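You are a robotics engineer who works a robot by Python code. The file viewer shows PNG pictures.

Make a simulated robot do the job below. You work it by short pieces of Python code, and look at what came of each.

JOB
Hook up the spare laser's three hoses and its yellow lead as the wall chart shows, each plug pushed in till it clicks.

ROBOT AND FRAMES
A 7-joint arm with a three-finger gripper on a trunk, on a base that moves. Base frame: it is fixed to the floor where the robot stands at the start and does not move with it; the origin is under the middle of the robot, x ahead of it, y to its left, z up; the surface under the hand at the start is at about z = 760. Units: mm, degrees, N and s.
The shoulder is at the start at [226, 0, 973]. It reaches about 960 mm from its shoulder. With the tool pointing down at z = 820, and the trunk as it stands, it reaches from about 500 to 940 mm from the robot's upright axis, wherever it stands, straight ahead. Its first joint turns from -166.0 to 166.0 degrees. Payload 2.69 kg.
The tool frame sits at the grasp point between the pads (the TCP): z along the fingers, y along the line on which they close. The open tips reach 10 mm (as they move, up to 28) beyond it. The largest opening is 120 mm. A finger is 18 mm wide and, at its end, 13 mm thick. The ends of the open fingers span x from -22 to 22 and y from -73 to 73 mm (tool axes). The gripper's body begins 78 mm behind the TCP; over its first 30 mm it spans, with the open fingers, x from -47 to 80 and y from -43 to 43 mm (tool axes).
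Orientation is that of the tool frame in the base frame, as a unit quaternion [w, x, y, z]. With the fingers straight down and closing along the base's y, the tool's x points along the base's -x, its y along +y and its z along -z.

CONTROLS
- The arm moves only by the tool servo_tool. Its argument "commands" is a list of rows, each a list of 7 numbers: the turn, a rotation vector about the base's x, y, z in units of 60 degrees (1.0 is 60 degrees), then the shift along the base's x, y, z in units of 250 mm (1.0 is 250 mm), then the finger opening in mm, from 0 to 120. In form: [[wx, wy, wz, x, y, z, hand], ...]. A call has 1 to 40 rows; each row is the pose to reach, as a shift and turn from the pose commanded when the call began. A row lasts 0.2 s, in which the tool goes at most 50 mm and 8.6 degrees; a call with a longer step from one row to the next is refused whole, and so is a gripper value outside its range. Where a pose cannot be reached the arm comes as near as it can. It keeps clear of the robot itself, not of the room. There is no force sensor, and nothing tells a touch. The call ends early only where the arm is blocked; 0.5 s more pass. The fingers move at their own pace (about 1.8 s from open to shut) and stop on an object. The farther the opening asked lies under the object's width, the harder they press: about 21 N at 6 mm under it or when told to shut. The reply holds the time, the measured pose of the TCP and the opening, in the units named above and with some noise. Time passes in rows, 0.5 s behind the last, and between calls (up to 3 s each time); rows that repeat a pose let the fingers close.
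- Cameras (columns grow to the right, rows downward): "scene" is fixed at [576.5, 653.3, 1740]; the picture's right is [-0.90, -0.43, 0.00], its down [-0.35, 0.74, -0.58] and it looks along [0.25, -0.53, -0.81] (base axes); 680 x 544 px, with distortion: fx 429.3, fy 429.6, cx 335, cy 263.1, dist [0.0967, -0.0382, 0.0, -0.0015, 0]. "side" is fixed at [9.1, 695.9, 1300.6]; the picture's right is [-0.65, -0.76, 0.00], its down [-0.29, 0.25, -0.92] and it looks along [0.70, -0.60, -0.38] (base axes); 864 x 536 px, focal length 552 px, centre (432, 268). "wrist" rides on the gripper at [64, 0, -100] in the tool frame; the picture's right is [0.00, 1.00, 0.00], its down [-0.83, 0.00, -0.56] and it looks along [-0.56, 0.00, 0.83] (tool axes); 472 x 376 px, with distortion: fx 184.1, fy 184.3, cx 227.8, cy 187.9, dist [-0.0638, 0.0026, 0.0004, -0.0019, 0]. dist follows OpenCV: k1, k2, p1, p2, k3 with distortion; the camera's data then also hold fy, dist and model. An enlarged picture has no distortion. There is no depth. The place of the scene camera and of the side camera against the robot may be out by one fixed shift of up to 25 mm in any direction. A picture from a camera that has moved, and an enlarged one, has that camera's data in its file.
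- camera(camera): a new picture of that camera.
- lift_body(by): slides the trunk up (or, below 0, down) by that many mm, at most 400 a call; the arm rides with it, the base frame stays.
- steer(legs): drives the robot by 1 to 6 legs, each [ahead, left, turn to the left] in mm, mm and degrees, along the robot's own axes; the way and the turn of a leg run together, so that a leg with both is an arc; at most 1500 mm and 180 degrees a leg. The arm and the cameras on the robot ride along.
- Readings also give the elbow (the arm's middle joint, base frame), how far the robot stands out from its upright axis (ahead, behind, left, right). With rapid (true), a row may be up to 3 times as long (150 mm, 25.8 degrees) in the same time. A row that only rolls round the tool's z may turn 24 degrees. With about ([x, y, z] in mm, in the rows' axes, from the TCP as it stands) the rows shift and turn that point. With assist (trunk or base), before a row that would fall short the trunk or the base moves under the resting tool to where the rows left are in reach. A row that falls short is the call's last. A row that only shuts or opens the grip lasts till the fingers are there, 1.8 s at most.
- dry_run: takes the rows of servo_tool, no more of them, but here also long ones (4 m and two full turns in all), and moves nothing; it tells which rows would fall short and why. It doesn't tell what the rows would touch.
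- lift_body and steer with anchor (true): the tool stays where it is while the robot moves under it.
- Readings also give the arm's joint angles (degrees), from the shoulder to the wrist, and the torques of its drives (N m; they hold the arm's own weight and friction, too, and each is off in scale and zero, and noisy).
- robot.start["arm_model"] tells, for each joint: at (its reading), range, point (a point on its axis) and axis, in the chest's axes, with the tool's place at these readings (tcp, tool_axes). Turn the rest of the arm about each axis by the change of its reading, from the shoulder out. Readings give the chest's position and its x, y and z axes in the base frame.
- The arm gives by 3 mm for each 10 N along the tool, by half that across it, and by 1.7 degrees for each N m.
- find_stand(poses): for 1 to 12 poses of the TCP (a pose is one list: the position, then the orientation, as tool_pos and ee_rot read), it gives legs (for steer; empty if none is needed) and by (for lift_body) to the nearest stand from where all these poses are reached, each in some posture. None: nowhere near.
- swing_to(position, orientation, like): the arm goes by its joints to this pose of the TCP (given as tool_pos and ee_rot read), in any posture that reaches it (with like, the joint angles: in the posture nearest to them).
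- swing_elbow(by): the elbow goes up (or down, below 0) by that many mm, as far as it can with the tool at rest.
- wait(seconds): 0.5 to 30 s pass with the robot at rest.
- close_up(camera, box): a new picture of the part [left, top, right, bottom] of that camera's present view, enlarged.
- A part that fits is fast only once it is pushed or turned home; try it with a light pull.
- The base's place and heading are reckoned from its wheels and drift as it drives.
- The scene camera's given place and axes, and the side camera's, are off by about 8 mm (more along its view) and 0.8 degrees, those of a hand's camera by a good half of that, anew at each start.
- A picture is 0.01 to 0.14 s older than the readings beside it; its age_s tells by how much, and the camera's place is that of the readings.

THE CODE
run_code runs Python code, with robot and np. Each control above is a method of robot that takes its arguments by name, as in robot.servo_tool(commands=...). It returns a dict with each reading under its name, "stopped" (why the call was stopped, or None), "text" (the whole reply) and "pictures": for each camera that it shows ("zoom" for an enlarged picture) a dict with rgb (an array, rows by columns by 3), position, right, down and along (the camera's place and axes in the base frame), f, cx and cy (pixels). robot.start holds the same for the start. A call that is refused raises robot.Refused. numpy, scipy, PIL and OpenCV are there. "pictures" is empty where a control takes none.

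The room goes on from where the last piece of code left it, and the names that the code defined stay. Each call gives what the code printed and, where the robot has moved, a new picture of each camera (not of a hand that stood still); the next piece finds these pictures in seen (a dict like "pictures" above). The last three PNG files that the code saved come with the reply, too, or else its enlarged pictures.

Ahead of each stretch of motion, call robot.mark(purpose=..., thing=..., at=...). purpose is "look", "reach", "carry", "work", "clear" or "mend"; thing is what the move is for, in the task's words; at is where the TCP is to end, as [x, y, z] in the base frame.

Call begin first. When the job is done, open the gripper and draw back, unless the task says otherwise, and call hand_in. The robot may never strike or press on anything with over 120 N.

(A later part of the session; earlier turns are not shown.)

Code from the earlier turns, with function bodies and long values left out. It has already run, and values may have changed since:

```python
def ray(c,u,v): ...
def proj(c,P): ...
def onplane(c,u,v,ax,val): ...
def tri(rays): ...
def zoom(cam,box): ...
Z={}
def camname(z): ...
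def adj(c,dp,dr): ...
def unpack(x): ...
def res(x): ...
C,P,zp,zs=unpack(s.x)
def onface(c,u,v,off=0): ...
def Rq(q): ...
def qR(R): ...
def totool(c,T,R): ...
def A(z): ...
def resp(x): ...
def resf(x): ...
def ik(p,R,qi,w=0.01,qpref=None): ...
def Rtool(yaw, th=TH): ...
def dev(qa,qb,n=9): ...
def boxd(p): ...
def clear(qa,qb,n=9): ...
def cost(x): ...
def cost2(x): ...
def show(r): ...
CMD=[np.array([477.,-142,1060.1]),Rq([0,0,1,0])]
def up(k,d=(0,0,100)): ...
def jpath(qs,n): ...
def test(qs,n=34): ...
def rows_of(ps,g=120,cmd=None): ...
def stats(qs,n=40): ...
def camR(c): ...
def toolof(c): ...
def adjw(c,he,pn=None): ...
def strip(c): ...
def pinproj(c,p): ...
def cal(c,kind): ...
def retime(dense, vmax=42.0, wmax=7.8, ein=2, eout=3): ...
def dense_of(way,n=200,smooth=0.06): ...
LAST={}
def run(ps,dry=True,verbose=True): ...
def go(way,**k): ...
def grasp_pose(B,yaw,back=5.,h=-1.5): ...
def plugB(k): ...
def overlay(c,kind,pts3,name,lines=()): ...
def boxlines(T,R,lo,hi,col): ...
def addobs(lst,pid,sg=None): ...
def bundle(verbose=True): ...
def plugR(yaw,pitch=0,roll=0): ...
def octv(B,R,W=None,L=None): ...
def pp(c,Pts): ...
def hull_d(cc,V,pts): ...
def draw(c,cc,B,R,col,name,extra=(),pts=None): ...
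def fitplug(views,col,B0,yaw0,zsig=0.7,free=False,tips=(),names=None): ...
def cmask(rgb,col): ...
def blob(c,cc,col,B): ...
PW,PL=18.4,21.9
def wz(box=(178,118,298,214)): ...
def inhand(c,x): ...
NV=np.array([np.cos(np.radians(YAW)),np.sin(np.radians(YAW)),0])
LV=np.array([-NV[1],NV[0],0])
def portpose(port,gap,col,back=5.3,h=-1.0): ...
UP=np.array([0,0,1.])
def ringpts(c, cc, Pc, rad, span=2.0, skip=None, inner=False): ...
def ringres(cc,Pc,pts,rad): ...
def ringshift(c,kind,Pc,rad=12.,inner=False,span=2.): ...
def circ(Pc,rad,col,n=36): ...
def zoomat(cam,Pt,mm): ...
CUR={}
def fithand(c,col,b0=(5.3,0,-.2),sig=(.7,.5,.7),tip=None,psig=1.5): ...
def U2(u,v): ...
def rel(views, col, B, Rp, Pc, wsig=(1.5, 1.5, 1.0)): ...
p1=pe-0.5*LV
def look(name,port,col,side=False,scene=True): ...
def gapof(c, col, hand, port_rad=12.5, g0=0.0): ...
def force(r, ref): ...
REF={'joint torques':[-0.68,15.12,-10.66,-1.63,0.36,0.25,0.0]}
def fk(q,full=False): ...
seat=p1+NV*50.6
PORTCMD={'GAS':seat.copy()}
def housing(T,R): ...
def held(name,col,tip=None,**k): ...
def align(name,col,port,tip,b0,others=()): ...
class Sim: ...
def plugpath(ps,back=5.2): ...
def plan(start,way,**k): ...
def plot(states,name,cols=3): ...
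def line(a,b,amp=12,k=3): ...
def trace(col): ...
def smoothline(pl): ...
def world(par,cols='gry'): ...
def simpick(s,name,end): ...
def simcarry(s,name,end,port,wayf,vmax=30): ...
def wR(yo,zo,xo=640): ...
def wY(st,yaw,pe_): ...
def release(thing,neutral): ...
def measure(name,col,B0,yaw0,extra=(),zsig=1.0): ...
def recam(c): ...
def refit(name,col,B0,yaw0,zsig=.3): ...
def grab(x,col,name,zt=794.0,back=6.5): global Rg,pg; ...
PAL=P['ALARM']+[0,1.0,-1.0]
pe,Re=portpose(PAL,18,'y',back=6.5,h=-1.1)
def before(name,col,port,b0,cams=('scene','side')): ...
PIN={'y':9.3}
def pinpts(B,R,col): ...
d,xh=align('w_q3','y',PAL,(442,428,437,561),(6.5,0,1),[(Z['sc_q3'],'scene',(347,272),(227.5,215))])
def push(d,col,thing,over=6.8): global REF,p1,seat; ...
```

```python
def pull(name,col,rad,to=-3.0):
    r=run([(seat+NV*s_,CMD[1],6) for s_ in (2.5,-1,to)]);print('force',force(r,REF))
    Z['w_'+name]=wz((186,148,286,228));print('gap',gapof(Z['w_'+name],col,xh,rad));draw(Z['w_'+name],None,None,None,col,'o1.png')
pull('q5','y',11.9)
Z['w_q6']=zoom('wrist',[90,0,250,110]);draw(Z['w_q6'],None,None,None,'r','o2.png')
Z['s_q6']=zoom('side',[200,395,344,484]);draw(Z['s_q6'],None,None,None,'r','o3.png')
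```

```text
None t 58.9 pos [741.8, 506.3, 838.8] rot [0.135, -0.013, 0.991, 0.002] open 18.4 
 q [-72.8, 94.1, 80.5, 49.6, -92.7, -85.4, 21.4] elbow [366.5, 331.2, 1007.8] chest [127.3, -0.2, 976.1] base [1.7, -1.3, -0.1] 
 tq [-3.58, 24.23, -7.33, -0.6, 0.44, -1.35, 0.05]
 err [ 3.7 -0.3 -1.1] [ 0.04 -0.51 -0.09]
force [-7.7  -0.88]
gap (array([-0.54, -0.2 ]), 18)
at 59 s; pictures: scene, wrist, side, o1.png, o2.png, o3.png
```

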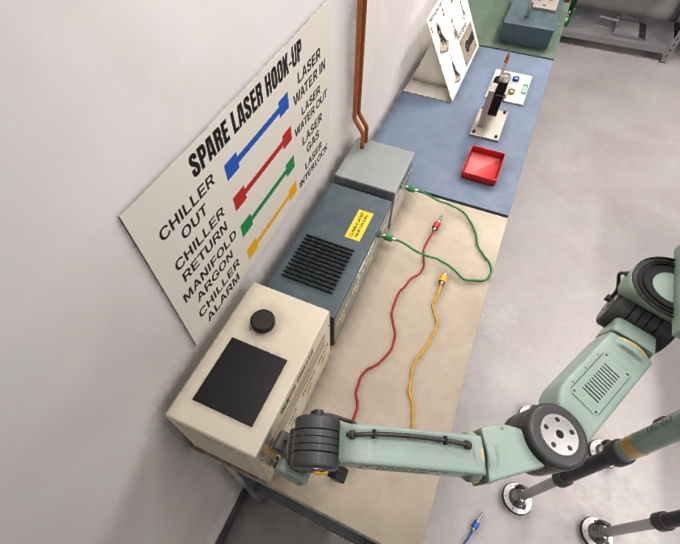

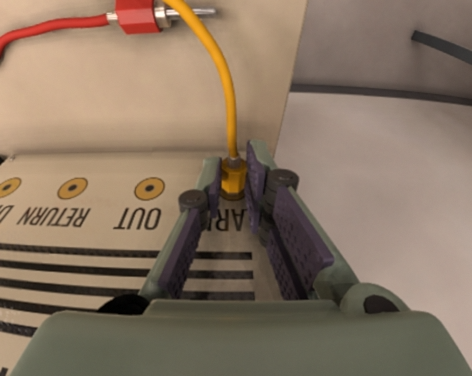

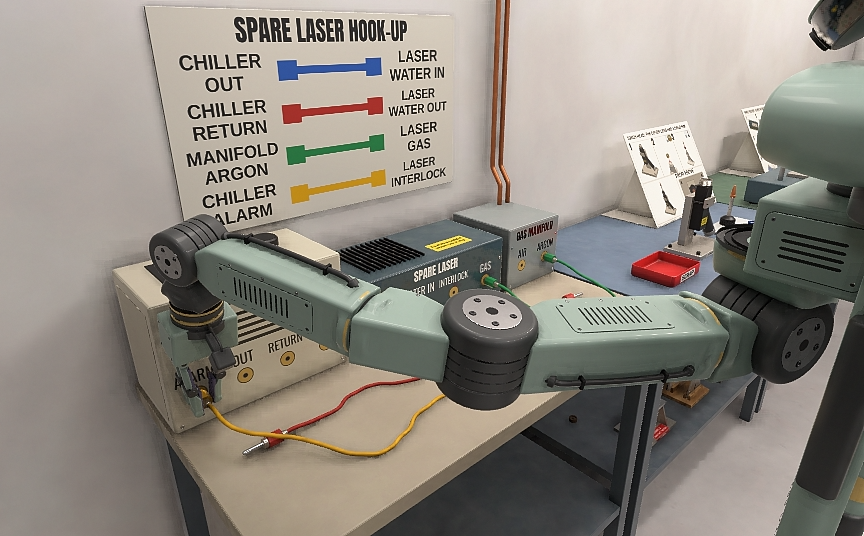

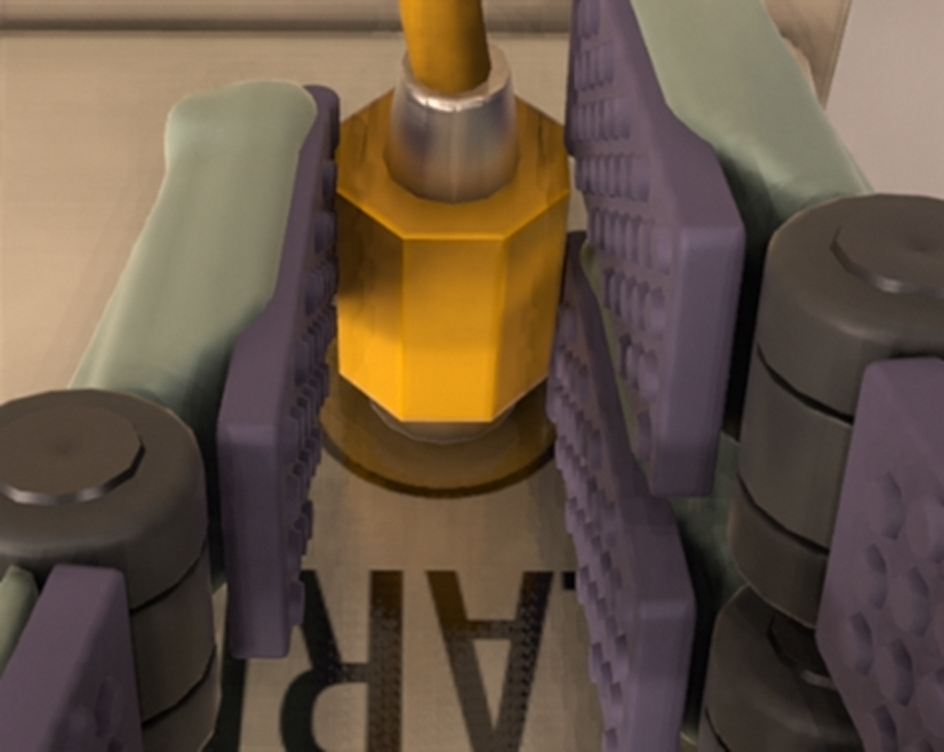

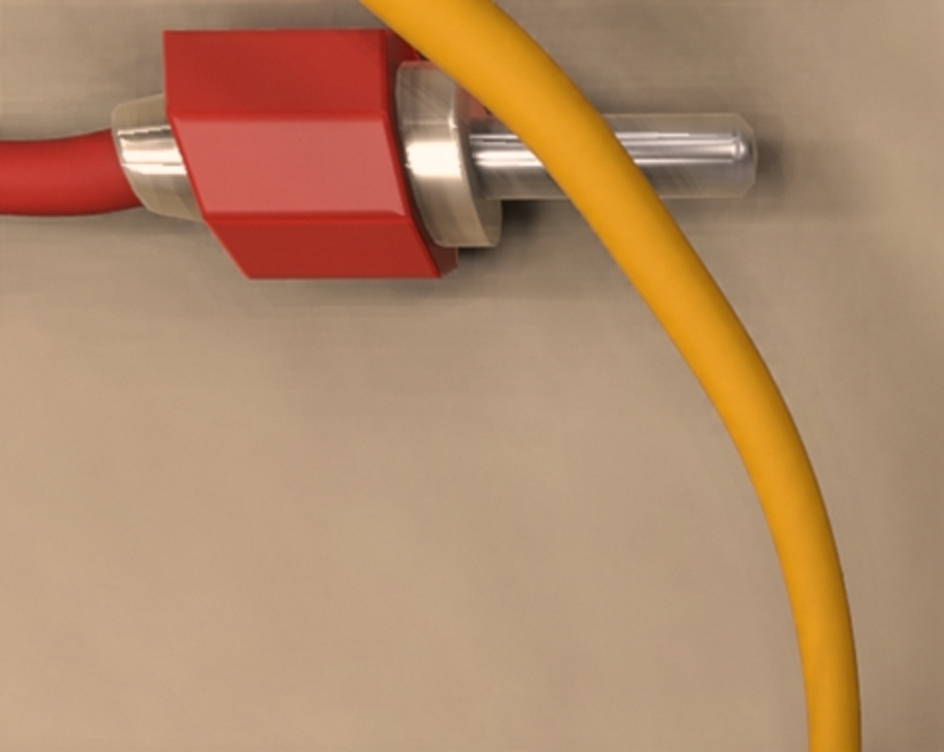

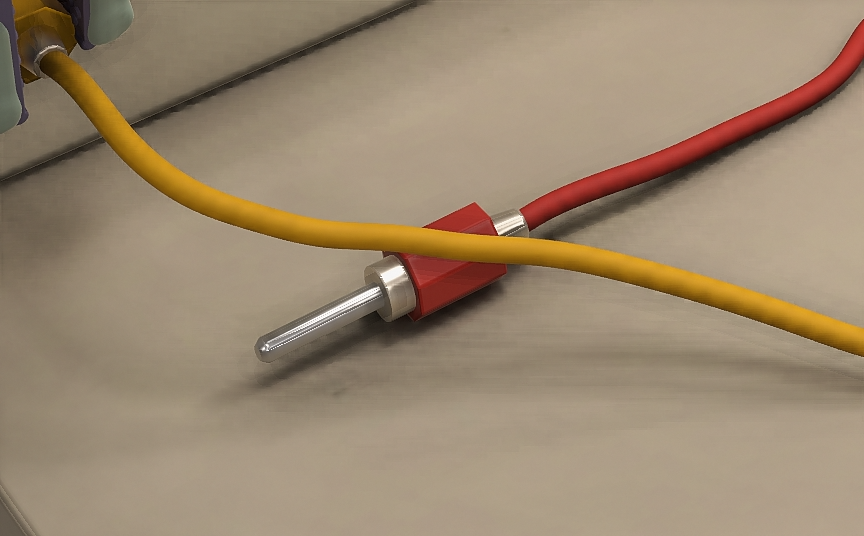

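```python
cw_=cal(recam(Z['w_q6']),'wrist');cs2=cal(Z['s_q6'],'side')
sidepts=np.array([(55,62),(100,110),(135,157),(180,190),(250,217),(330,235),(400,238),(480,247),(560,256),(650,274),(750,303),(860,337)],float)
t=np.linspace(0,len(sidepts)-1,300);sp=np.stack([np.interp(t,np.arange(len(sidepts)),sidepts[:,k]) for k in(0,1)],1)
for uv in [(833,745),(810,520),(745,370),(650,235),(560,125),(480,45),(425,0)]:
    rw=ray(cw_,*U2(*uv));best=min((tri([rw,ray(cs2,*q)]) for q in sp),key=lambda z:z[1][0]);print(best[0].round(0),round(best[1][0],1))
Br,yr=plugB('rL');Br[2]=769
x,c_=fitplug([(recam(Z['w_q6']),'wrist')],'r',Br,yr,zsig=.3);print(Br,yr,x)
```

```text
[702. 503. 813.] 0.1
[680. 500. 811.] 0.0
[669. 494. 808.] 0.1
[661. 485. 804.] 0.1
[655. 479. 802.] 0.1
[651. 472. 800.] 0.0
[648. 468. 799.] 0.1
[663.68 446.47 769.  ] 92.04710303000405 [659.69 445.87 768.89  91.96  -0.03   0.35  18.4   21.9 ]
at 59 s; pictures: f0.png
```

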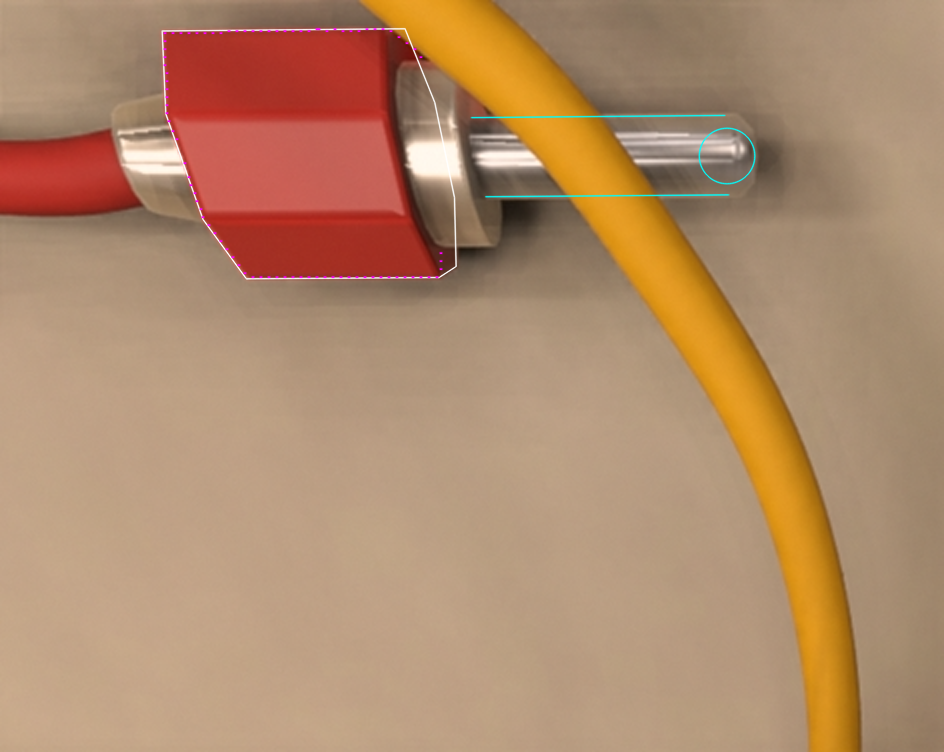

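```python
sA=seat+NV*1.0;PORTCMD['ALARM']=sA.copy();Re=CMD[1]
release('yellow plug in the ALARM port',sA)
pg,Rg=grasp_pose(Br,yr,6.5,-1.3)
robot.mark(purpose='reach',thing="red hose's left plug",at=pg.round(0).tolist())
r=go([(sA+[-14,0,28],Re,32),(np.array([688,455,885.]),Rtool(40),32),(np.array([667,395,865.]),Rtool(84),31),(pg+[1.5,-44,50],Rg,30)],vmax=36)
x=measure('r1','r',Br,yr);x=refit('r1','r',Br,yr)
```

```text
None t 63.3 pos [664.6, 388.3, 843.9] rot [-0.092, 0.712, -0.69, -0.094] open 30.0 
 q [-82.6, 102.9, 88.4, 90.3, -88.0, -94.0, -99.2] elbow [307.0, 343.7, 1053.3] chest [125.7, 0.1, 971.9] base [1.4, -1.3, -0.1] 
 tq [0.11, 18.28, -10.69, -2.28, 0.34, -0.06, 0.09]
 err [-1.1 -0.6 -0.1] [ 0.12 -0.07 -0.26]
plug [665.06 446.04 767.69  91.87  -0.23   0.01] cost 4.1 in hand (array([ 50.46,  -0.38, -49.91]), np.float64(0.011709749161100095), np.float64(-0.3465555518978507)) meas-cmd [ 0.88 -0.55 -0.22]
refit [664.04 445.42 768.81  92.04  -0.33  -0.04] 5.3
at 63 s; pictures: scene, wrist, side, f0.png
```

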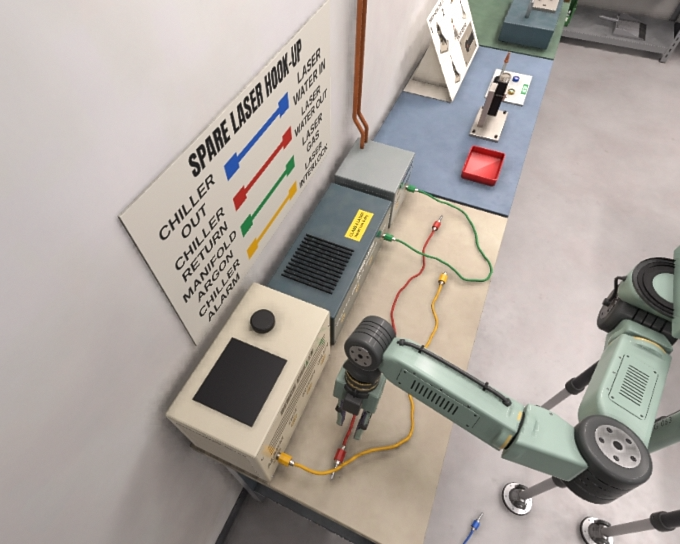

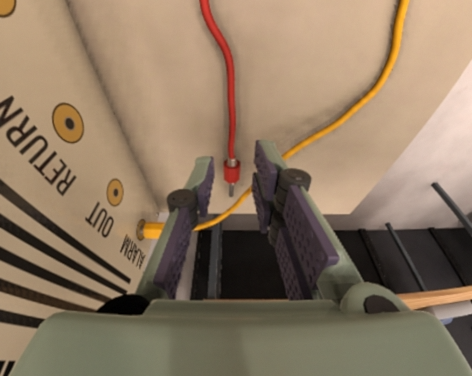

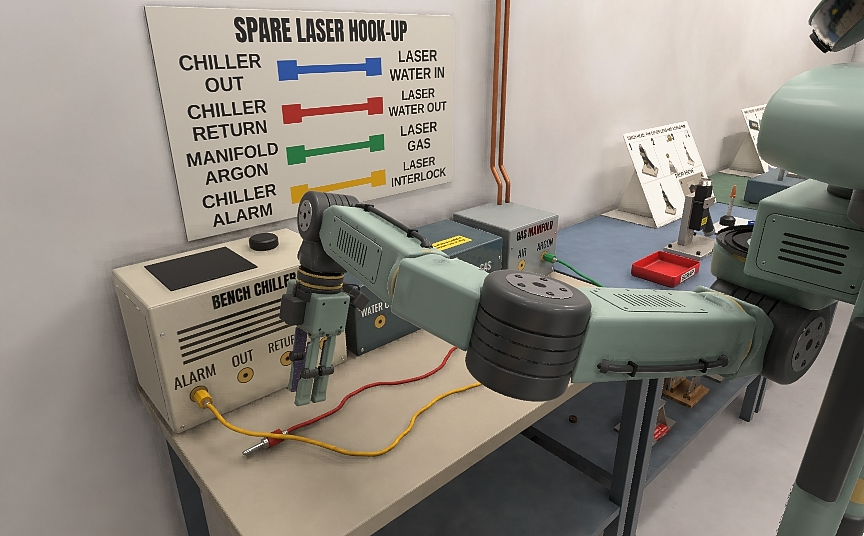

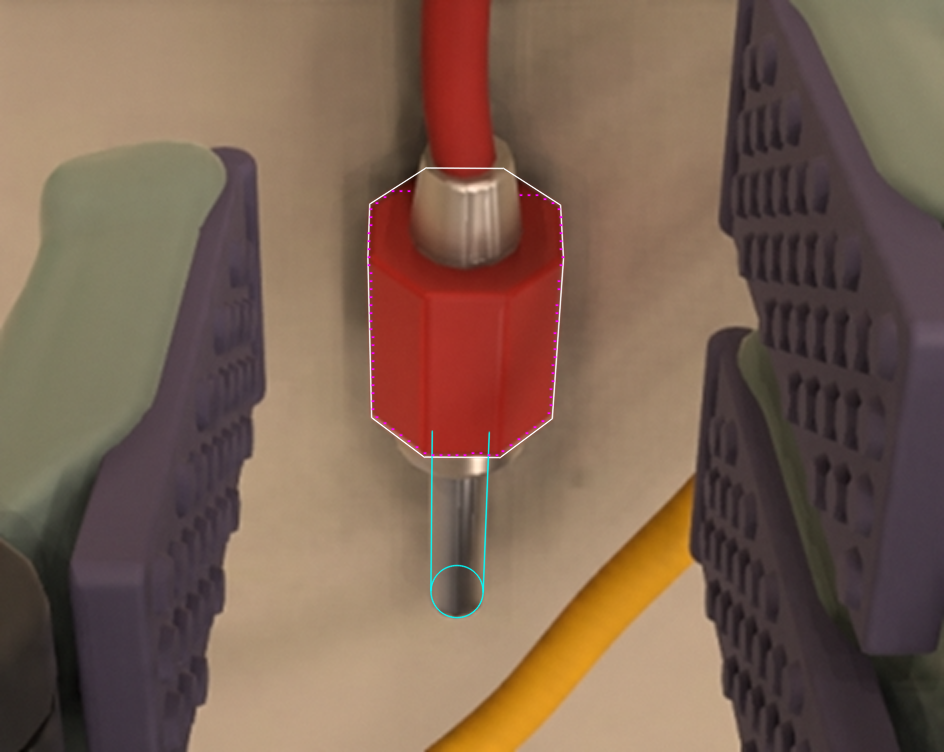

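```python
pg,Rg=grasp_pose(x[:3]+[0,.2,0],x[3],6.5,-1.3);pg[2]=794.0
r=run(retime(dense_of([(pg+[.6,-19,14],Rg,30),(pg,Rg,28)]),vmax=22)+[(pg,Rg,6)])
xh=held('w_r2','r',b0=(6.5,0,1))
Z['s_r2']=zoom('side',[200,395,344,484]);draw(Z['s_r2'],None,None,None,'r','o3.png')
```

```text
None t 65.6 pos [664.4, 430.2, 794.4] rot [-0.091, 0.712, -0.69, -0.093] open 18.3 
 q [-83.0, 98.6, 92.3, 85.4, -83.9, -89.4, -94.3] elbow [306.8, 347.5, 1023.6] chest [125.7, 0.1, 972.2] base [1.4, -1.3, -0.1] 
 tq [-0.04, 19.88, -10.69, -1.93, 0.39, 0.03, 0.03]
 err [-0.1 -1.9  0.4] [-0.05 -0.07 -0.25]
[ 7.39  0.22  1.3  -0.09 -4.2   0.71]
at 66 s; pictures: scene, wrist, side, o1.png, o3.png
```

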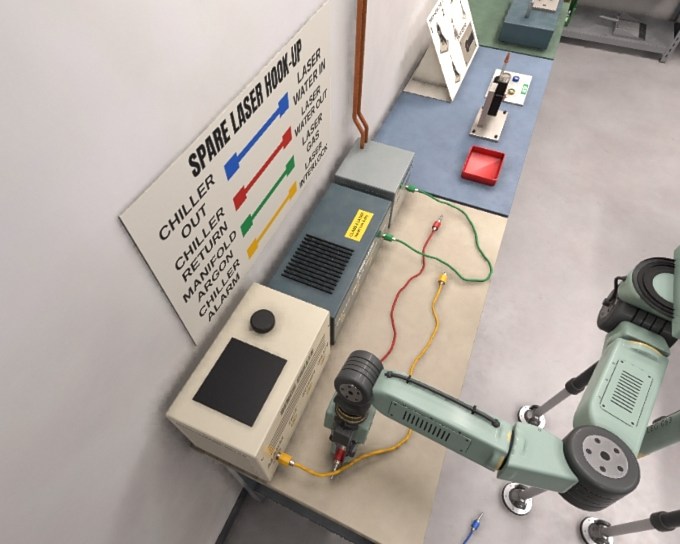

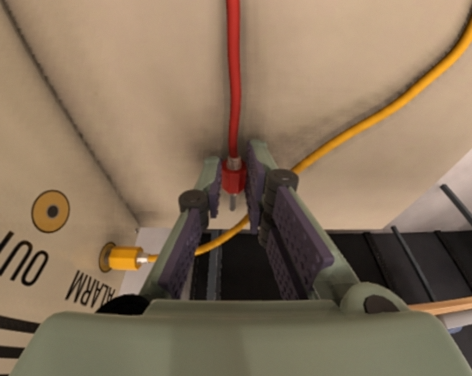

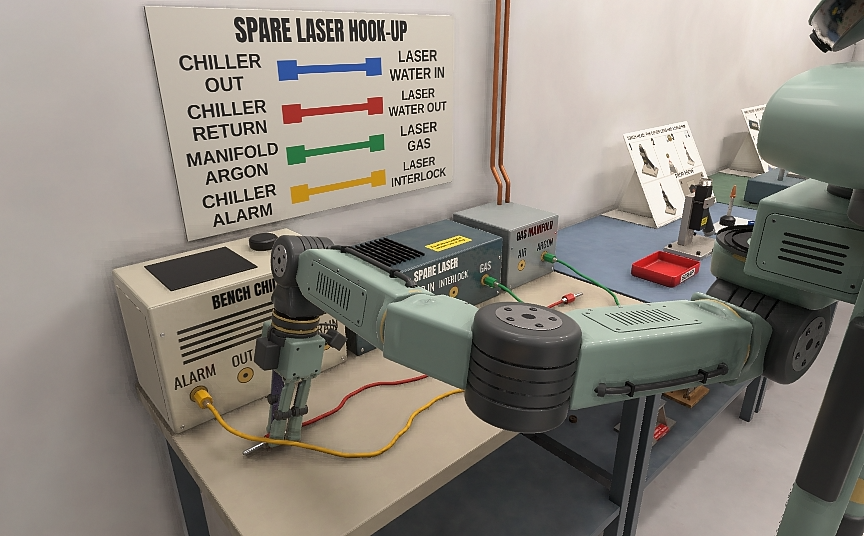

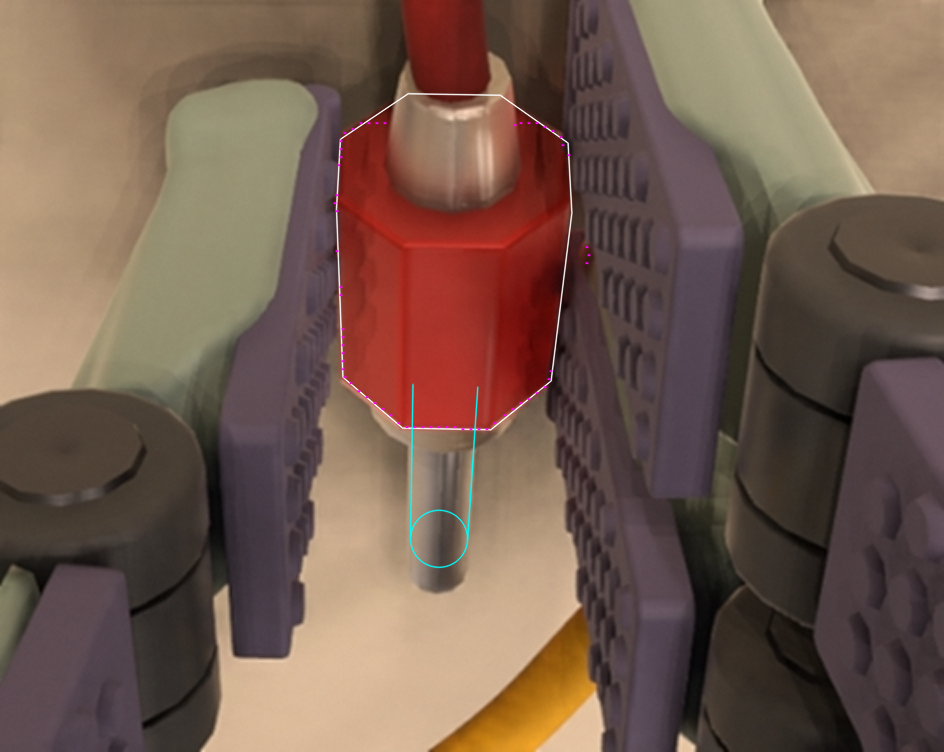

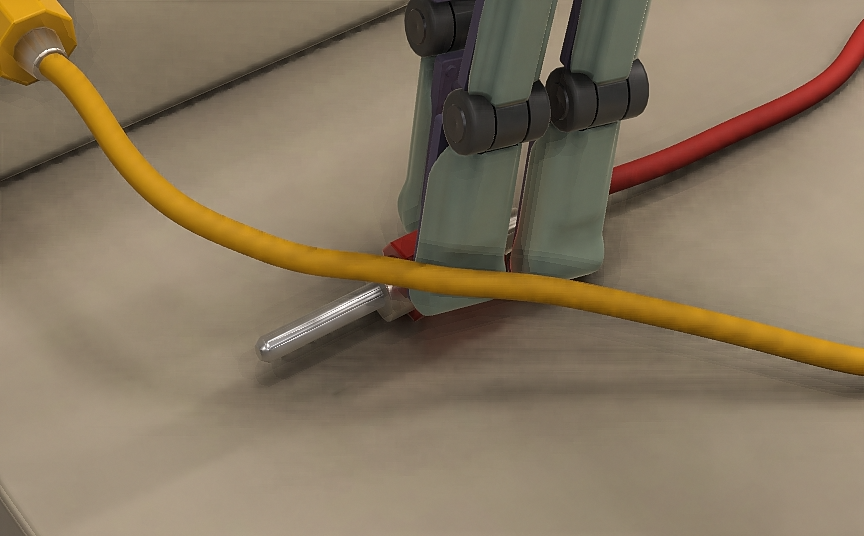

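```python
PRE=P['RETURN']+[0,1.0,-1.3]
pe,Re=portpose(PRE,18,'r',back=7.5,h=-1.0)
robot.mark(purpose='carry',thing="red hose's plug to the chiller's RETURN port",at=(pe+NV*48).round(0).tolist())
r=go([(pg+[1,-15,18],Rg,6),(pg+[0,-12,70],Rg,6),(np.array([645,520,902.]),Rtool(86),6),(np.array([612,612,905.]),Rtool(74),6)],vmax=28)
print(onplane(cal(seen['scene'],'scene'),425,270,2,769))
```

```text
None t 68.6 pos [611.5, 612.5, 903.8] rot [0.103, -0.598, 0.791, 0.08] open 18.3 
 q [-81.4, 103.7, 87.1, 48.8, -88.3, -90.2, -41.8] elbow [315.5, 338.0, 1059.3] chest [126.4, 1.2, 970.1] base [1.4, -1.3, -0.1] 
 tq [0.16, 24.7, -7.53, -0.82, 0.42, 0.34, -0.01]
 err [-0.5  0.5 -1.2] [0.04 0.19 0.2 ]
[648.79 -79.03 769.  ]
at 69 s; pictures: scene, wrist, side
```

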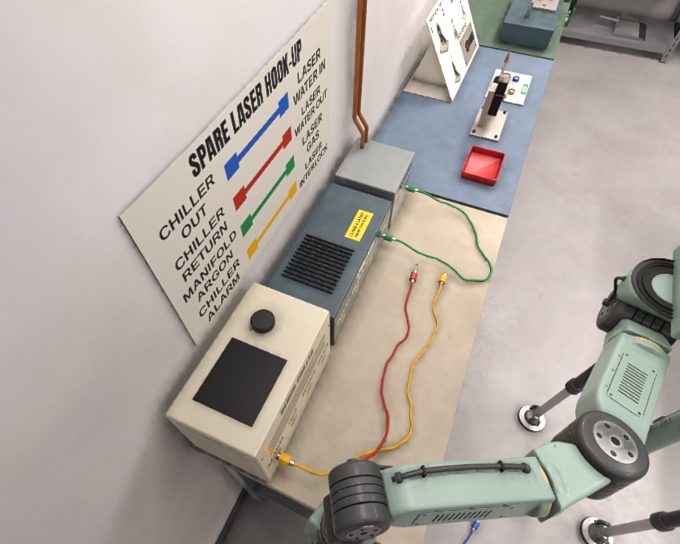

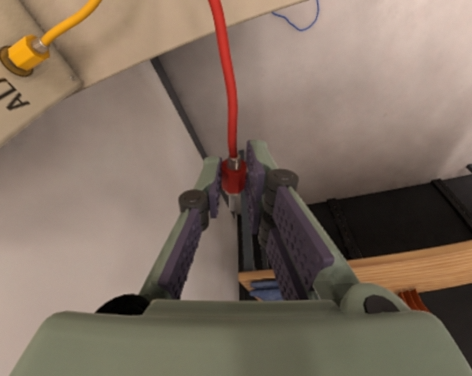

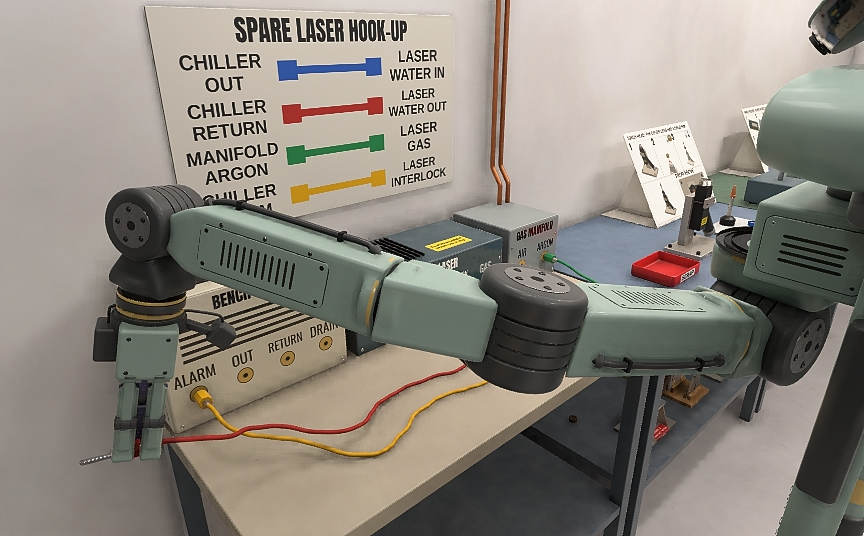

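```python
Z['w_fl1']=recam(zoom('wrist',[250,0,350,60]));cf=cal(Z['w_fl1'],'wrist');m=cmask(cf['rgb'],'b');vs,us=np.nonzero(m)
print([onplane(cf,u,v,2,3).round(0)[:2].tolist() for u,v in list(zip(us,vs))[::max(1,len(us)//12)]])
r=go([(np.array([632,520,905.]),Rtool(28),6),(np.array([665,420,892.]),Rtool(8),6)],vmax=24,wmax=6)
```

```text
[[266.0, 618.0], [259.0, 637.0], [257.0, 658.0], [437.0, 626.0], [413.0, 638.0], [267.0, 684.0], [391.0, 654.0], [385.0, 665.0], [371.0, 677.0], [296.0, 706.0], [348.0, 699.0], [323.0, 711.0]]
None t 72.1 pos [663.7, 420.0, 892.1] rot [0.131, -0.07, 0.989, 0.008] open 18.7 
 q [-90.6, 99.1, 78.0, 85.2, -97.1, -87.6, -4.4] elbow [257.7, 354.0, 1035.5] chest [124.9, -1.0, 971.8] base [1.4, -1.3, -0.1] 
 tq [0.6, 18.79, -10.92, -1.43, -0.08, 0.42, 0.02]
 err [-1.3  0.   0.1] [-0.13 -0.1   0.08]
at 72 s; pictures: scene, wrist, side, 211_zoom.png
```

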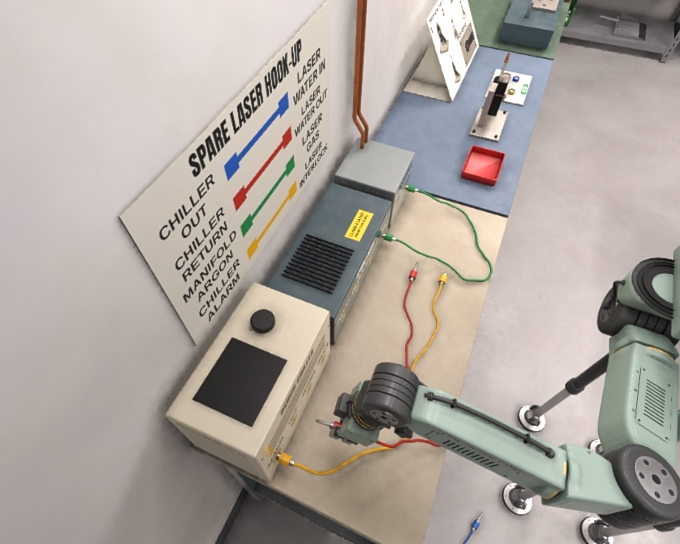

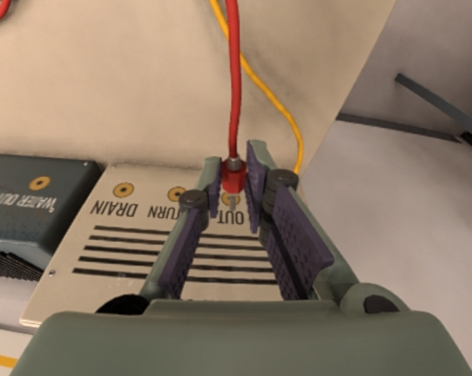

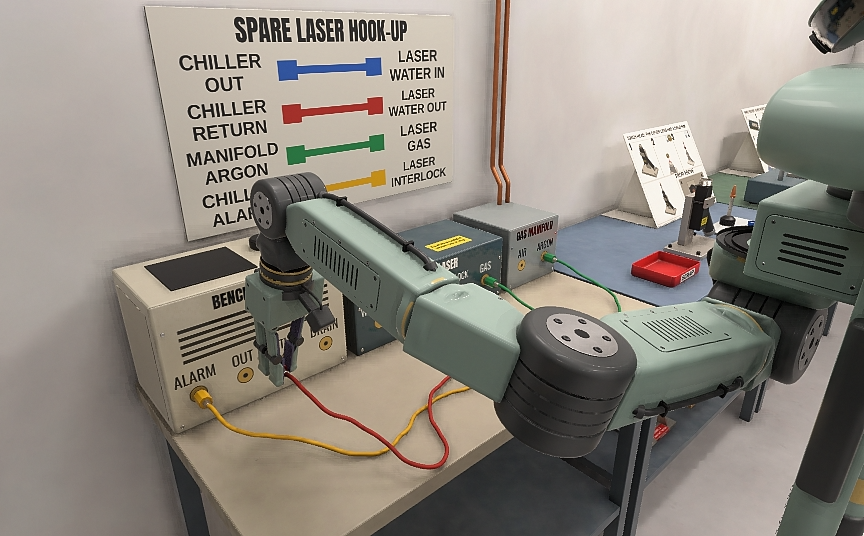

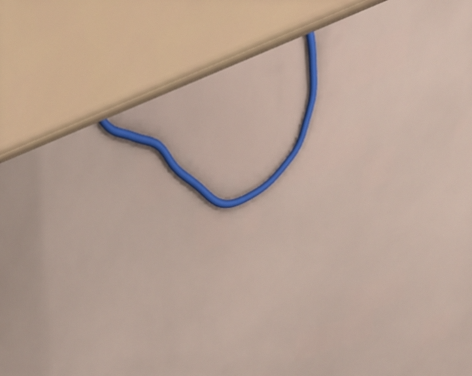

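```python
r=go([(pe+[-10,10,16],Rtool(3),6),(pe,Re,6)],vmax=22)
before('r3','r',PRE,(7.5,0,1))
```

```text
None t 73.8 pos [695.5, 361.8, 838.8] rot [0.131, -0.013, 0.991, 0.002] open 18.7 
 q [-87.3, 95.3, 81.2, 91.4, -93.9, -83.7, -6.5] elbow [275.7, 354.7, 1010.8] chest [125.4, 0.3, 970.7] base [1.4, -1.3, -0.1] 
 tq [-0.01, 18.81, -11.48, -0.87, 0.09, 0.55, 0.04]
 err [-0.8 -0.1 -0.7] [ 0.03 -0.06 -0.09]
[ 7.84  0.06  0.84  0.1  -3.8   0.09]
at 74 s; pictures: scene, wrist, side, o1.png, o2.png, o3.png
```

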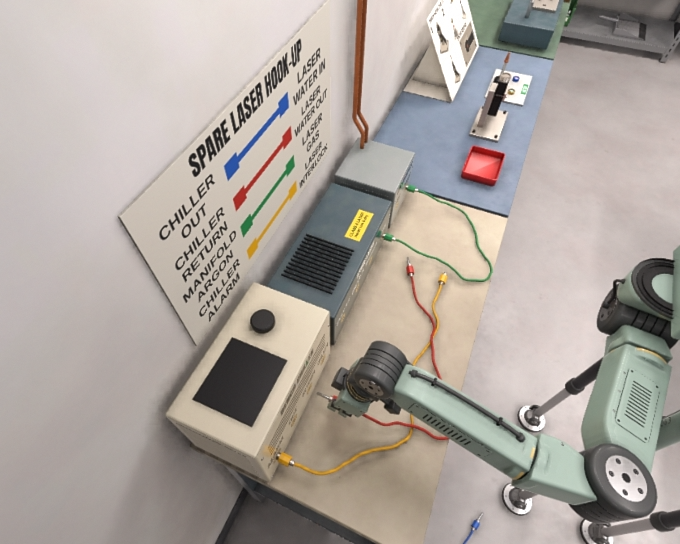

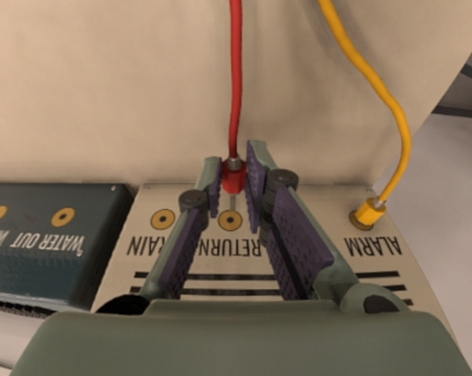

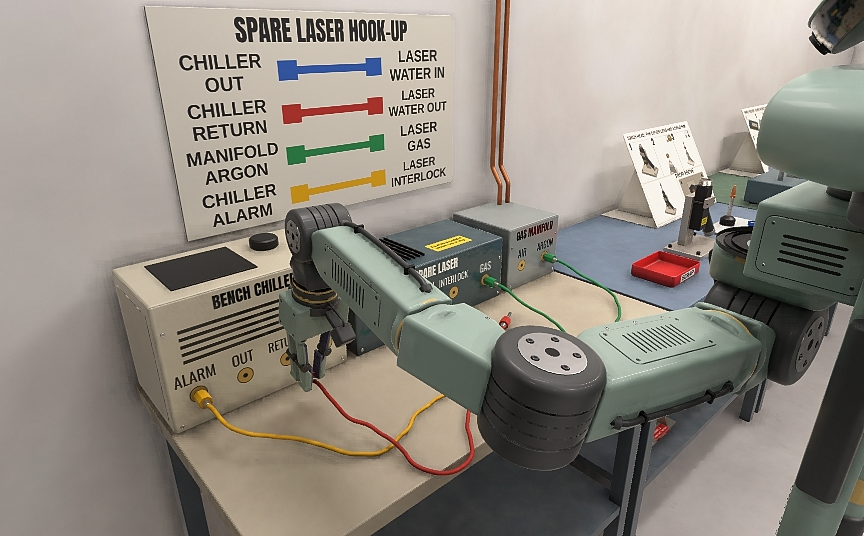

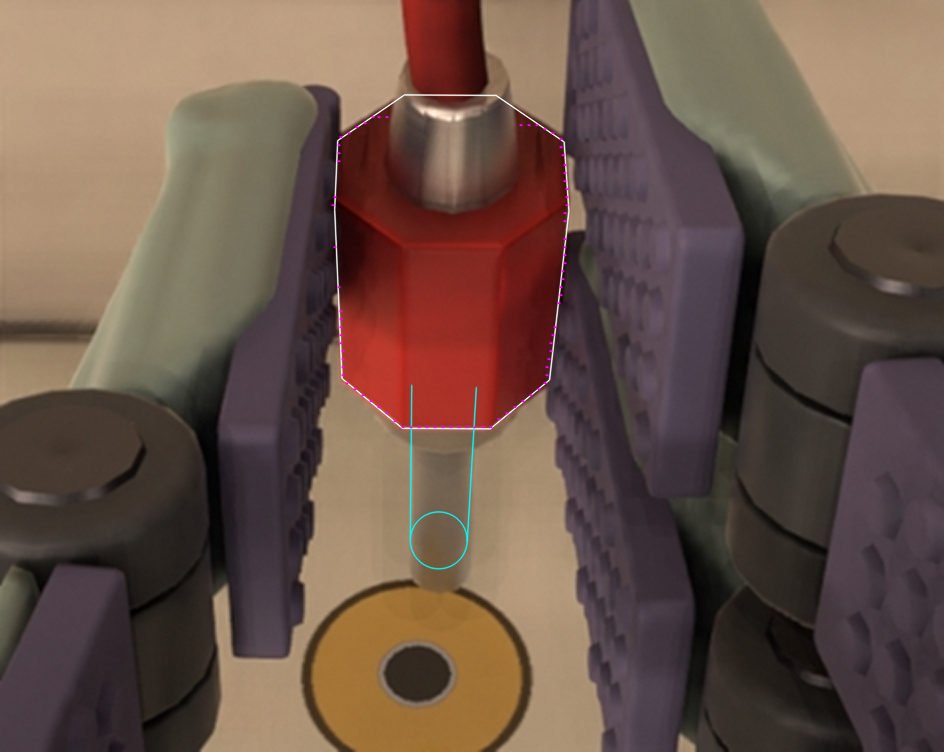

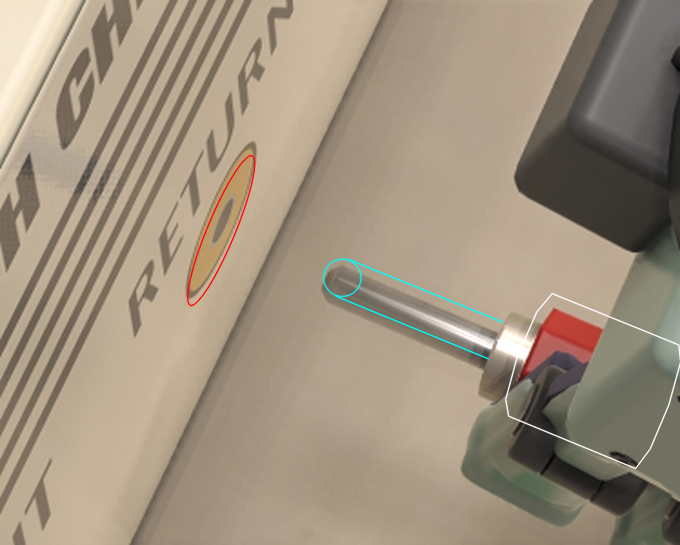

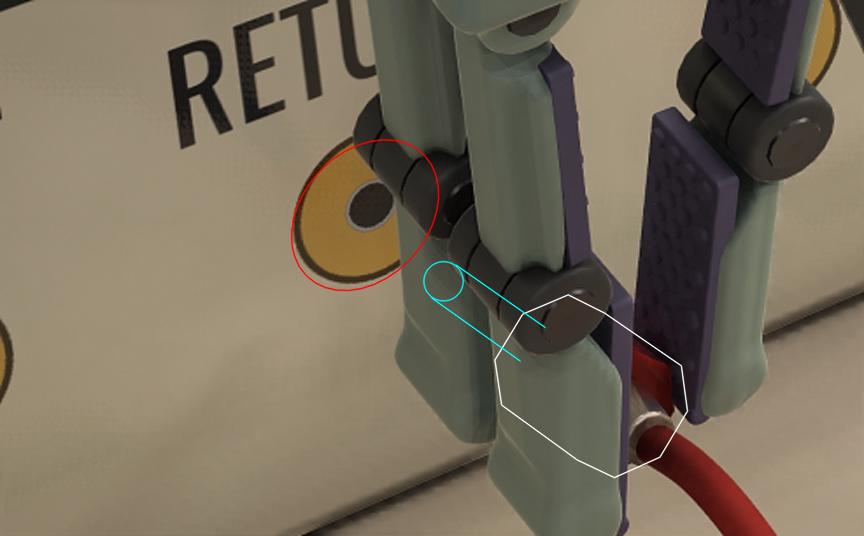

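```python
d,xh=align('w_r3','r',PRE,(439,563,417.5,674),(7.5,0,1),[(Z['sc_r3'],'scene',(342,284),(223.5,220))])
```

```text
hand [ 8.62  0.11 -0.04  0.08  0.09  0.13] axis yaw/pitch 0.09330938257438404 0.24452019943193506 
port [775.96 360.45 815.07] ring r 4.360622695139459 
wrist only [-16.69   2.06  -1.62]
all (array([-18.7 ,   2.02,  -0.14]), array([-0.56, -0.01,  0.61,  1.44,  0.08, -0.87]), np.float64(1.4242752121193747))
at 74 s; pictures: none, as the robot has not moved
```

```python
xh=np.array([7.8,.1,.8,.08,.1,.1])
r=push(d,'r',"push the red plug into the chiller's RETURN port",over=7.2)
look('r4',PRE,'r');print(fithand(Z['w_r4'],'r',b0=(7.5,0,1))[0],gapof(Z['w_r4'],'r',xh,11.9))
```

```text
None t 76.5 pos [744.6, 360.7, 840.0] rot [0.121, -0.015, 0.992, 0.001] open 18.7 
 q [-78.3, 95.0, 82.2, 80.7, -92.8, -84.6, -4.6] elbow [330.1, 342.4, 1010.3] chest [124.8, -0.3, 976.1] base [1.3, -1.3, -0.1] 
 tq [5.73, 21.7, -14.17, -1.51, 0.79, 4.88, 0.09]
 err [-7.7 -0.7  0.4] [-0.13  1.09  0.12]
force [17.15  1.34]
[ 7.61 -0.02  1.04 -1.11 -2.79 -0.05] (array([-0.61, -0.5 ]), 18)
at 76 s; pictures: scene, wrist, side, o1.png, o2.png
```

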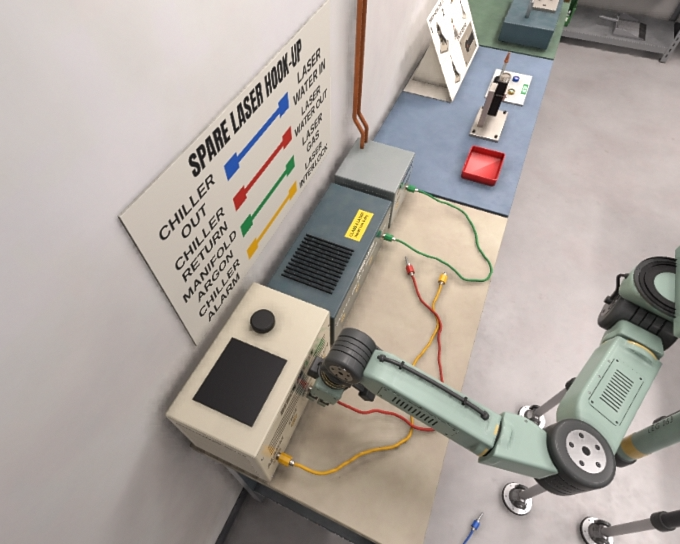

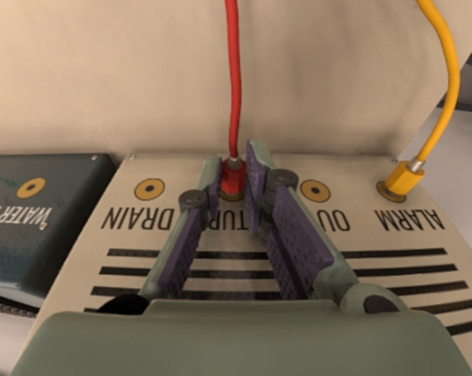

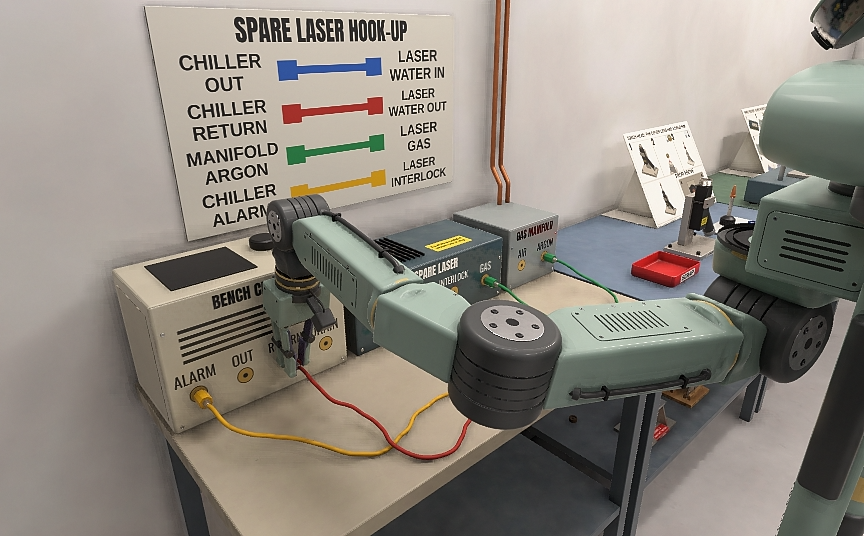

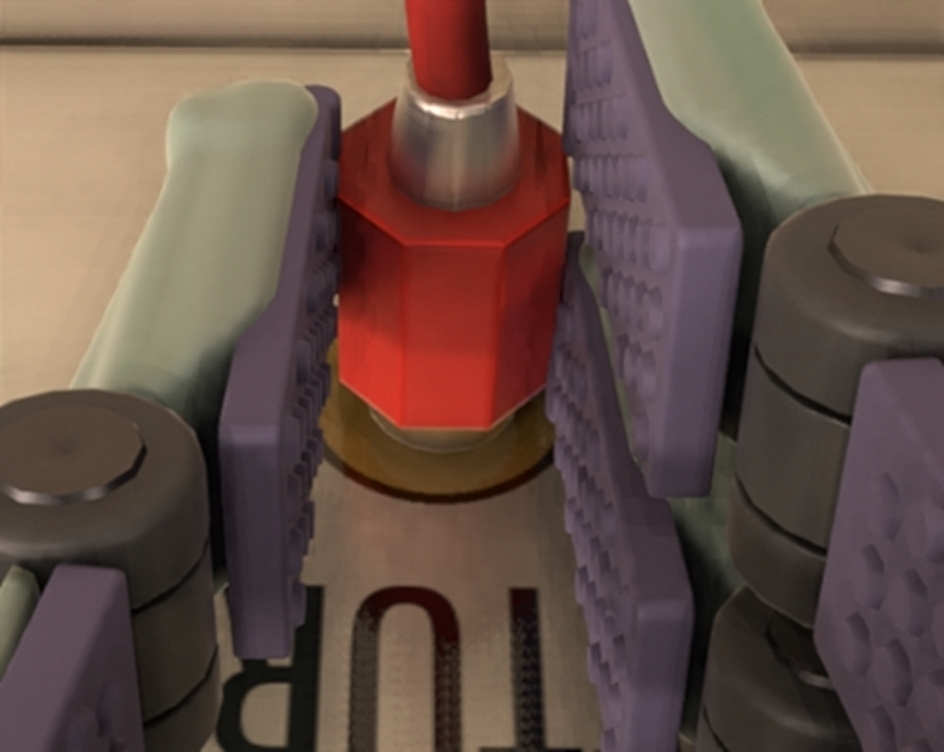

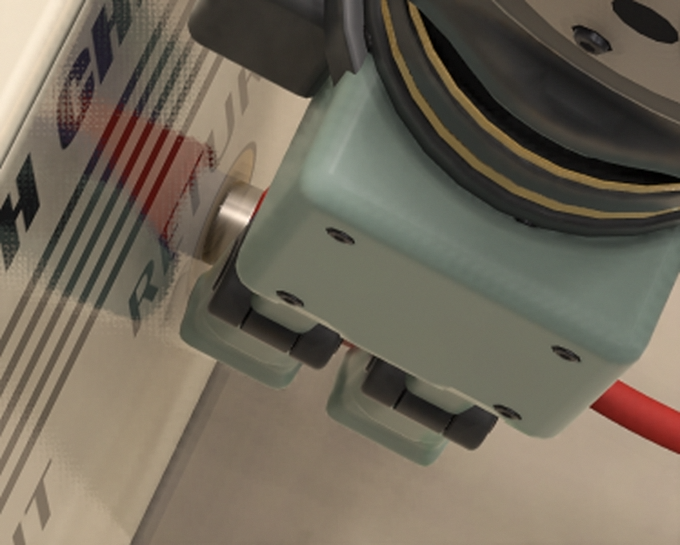

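```python
pull('r5','r',11.9,-4.3)
CUR.clear();c=zoom('scene',[385,245,470,313]);Z['sc_r5']=c;cc=cal(c,'scene')
B0=onplane(cal(robot.camera(camera='scene')['pictures']['scene'],'scene'),410,269,2,769);print(B0)
xr,c_=fitplug([(c,'scene')],'r',B0,-45,zsig=.1);print(xr,c_)
```

```text
None t 77.4 pos [745.5, 361.9, 839.4] rot [0.136, -0.016, 0.991, 0.003] open 18.7 
 q [-79.9, 95.9, 82.7, 82.7, -93.5, -82.4, -5.4] elbow [323.6, 346.9, 1013.3] chest [126.6, -0.3, 972.3] base [1.7, -1.3, -0.1] 
 tq [-2.07, 20.18, -10.03, 0.59, -1.01, -2.22, 0.19]
 err [ 4.7  0.8 -0.2] [ 0.11 -0.63  0.26]
force [-11.3   -3.27]
gap (array([-0.02, -0.38]), 18)
[686.87 -64.67 769.  ]
[685.81 -61.37 769.   -57.08  -0.06  -0.4   18.4   21.9 ] 3.1629923116489294
at 77 s; pictures: scene, wrist, side, o1.png, f0.png
```

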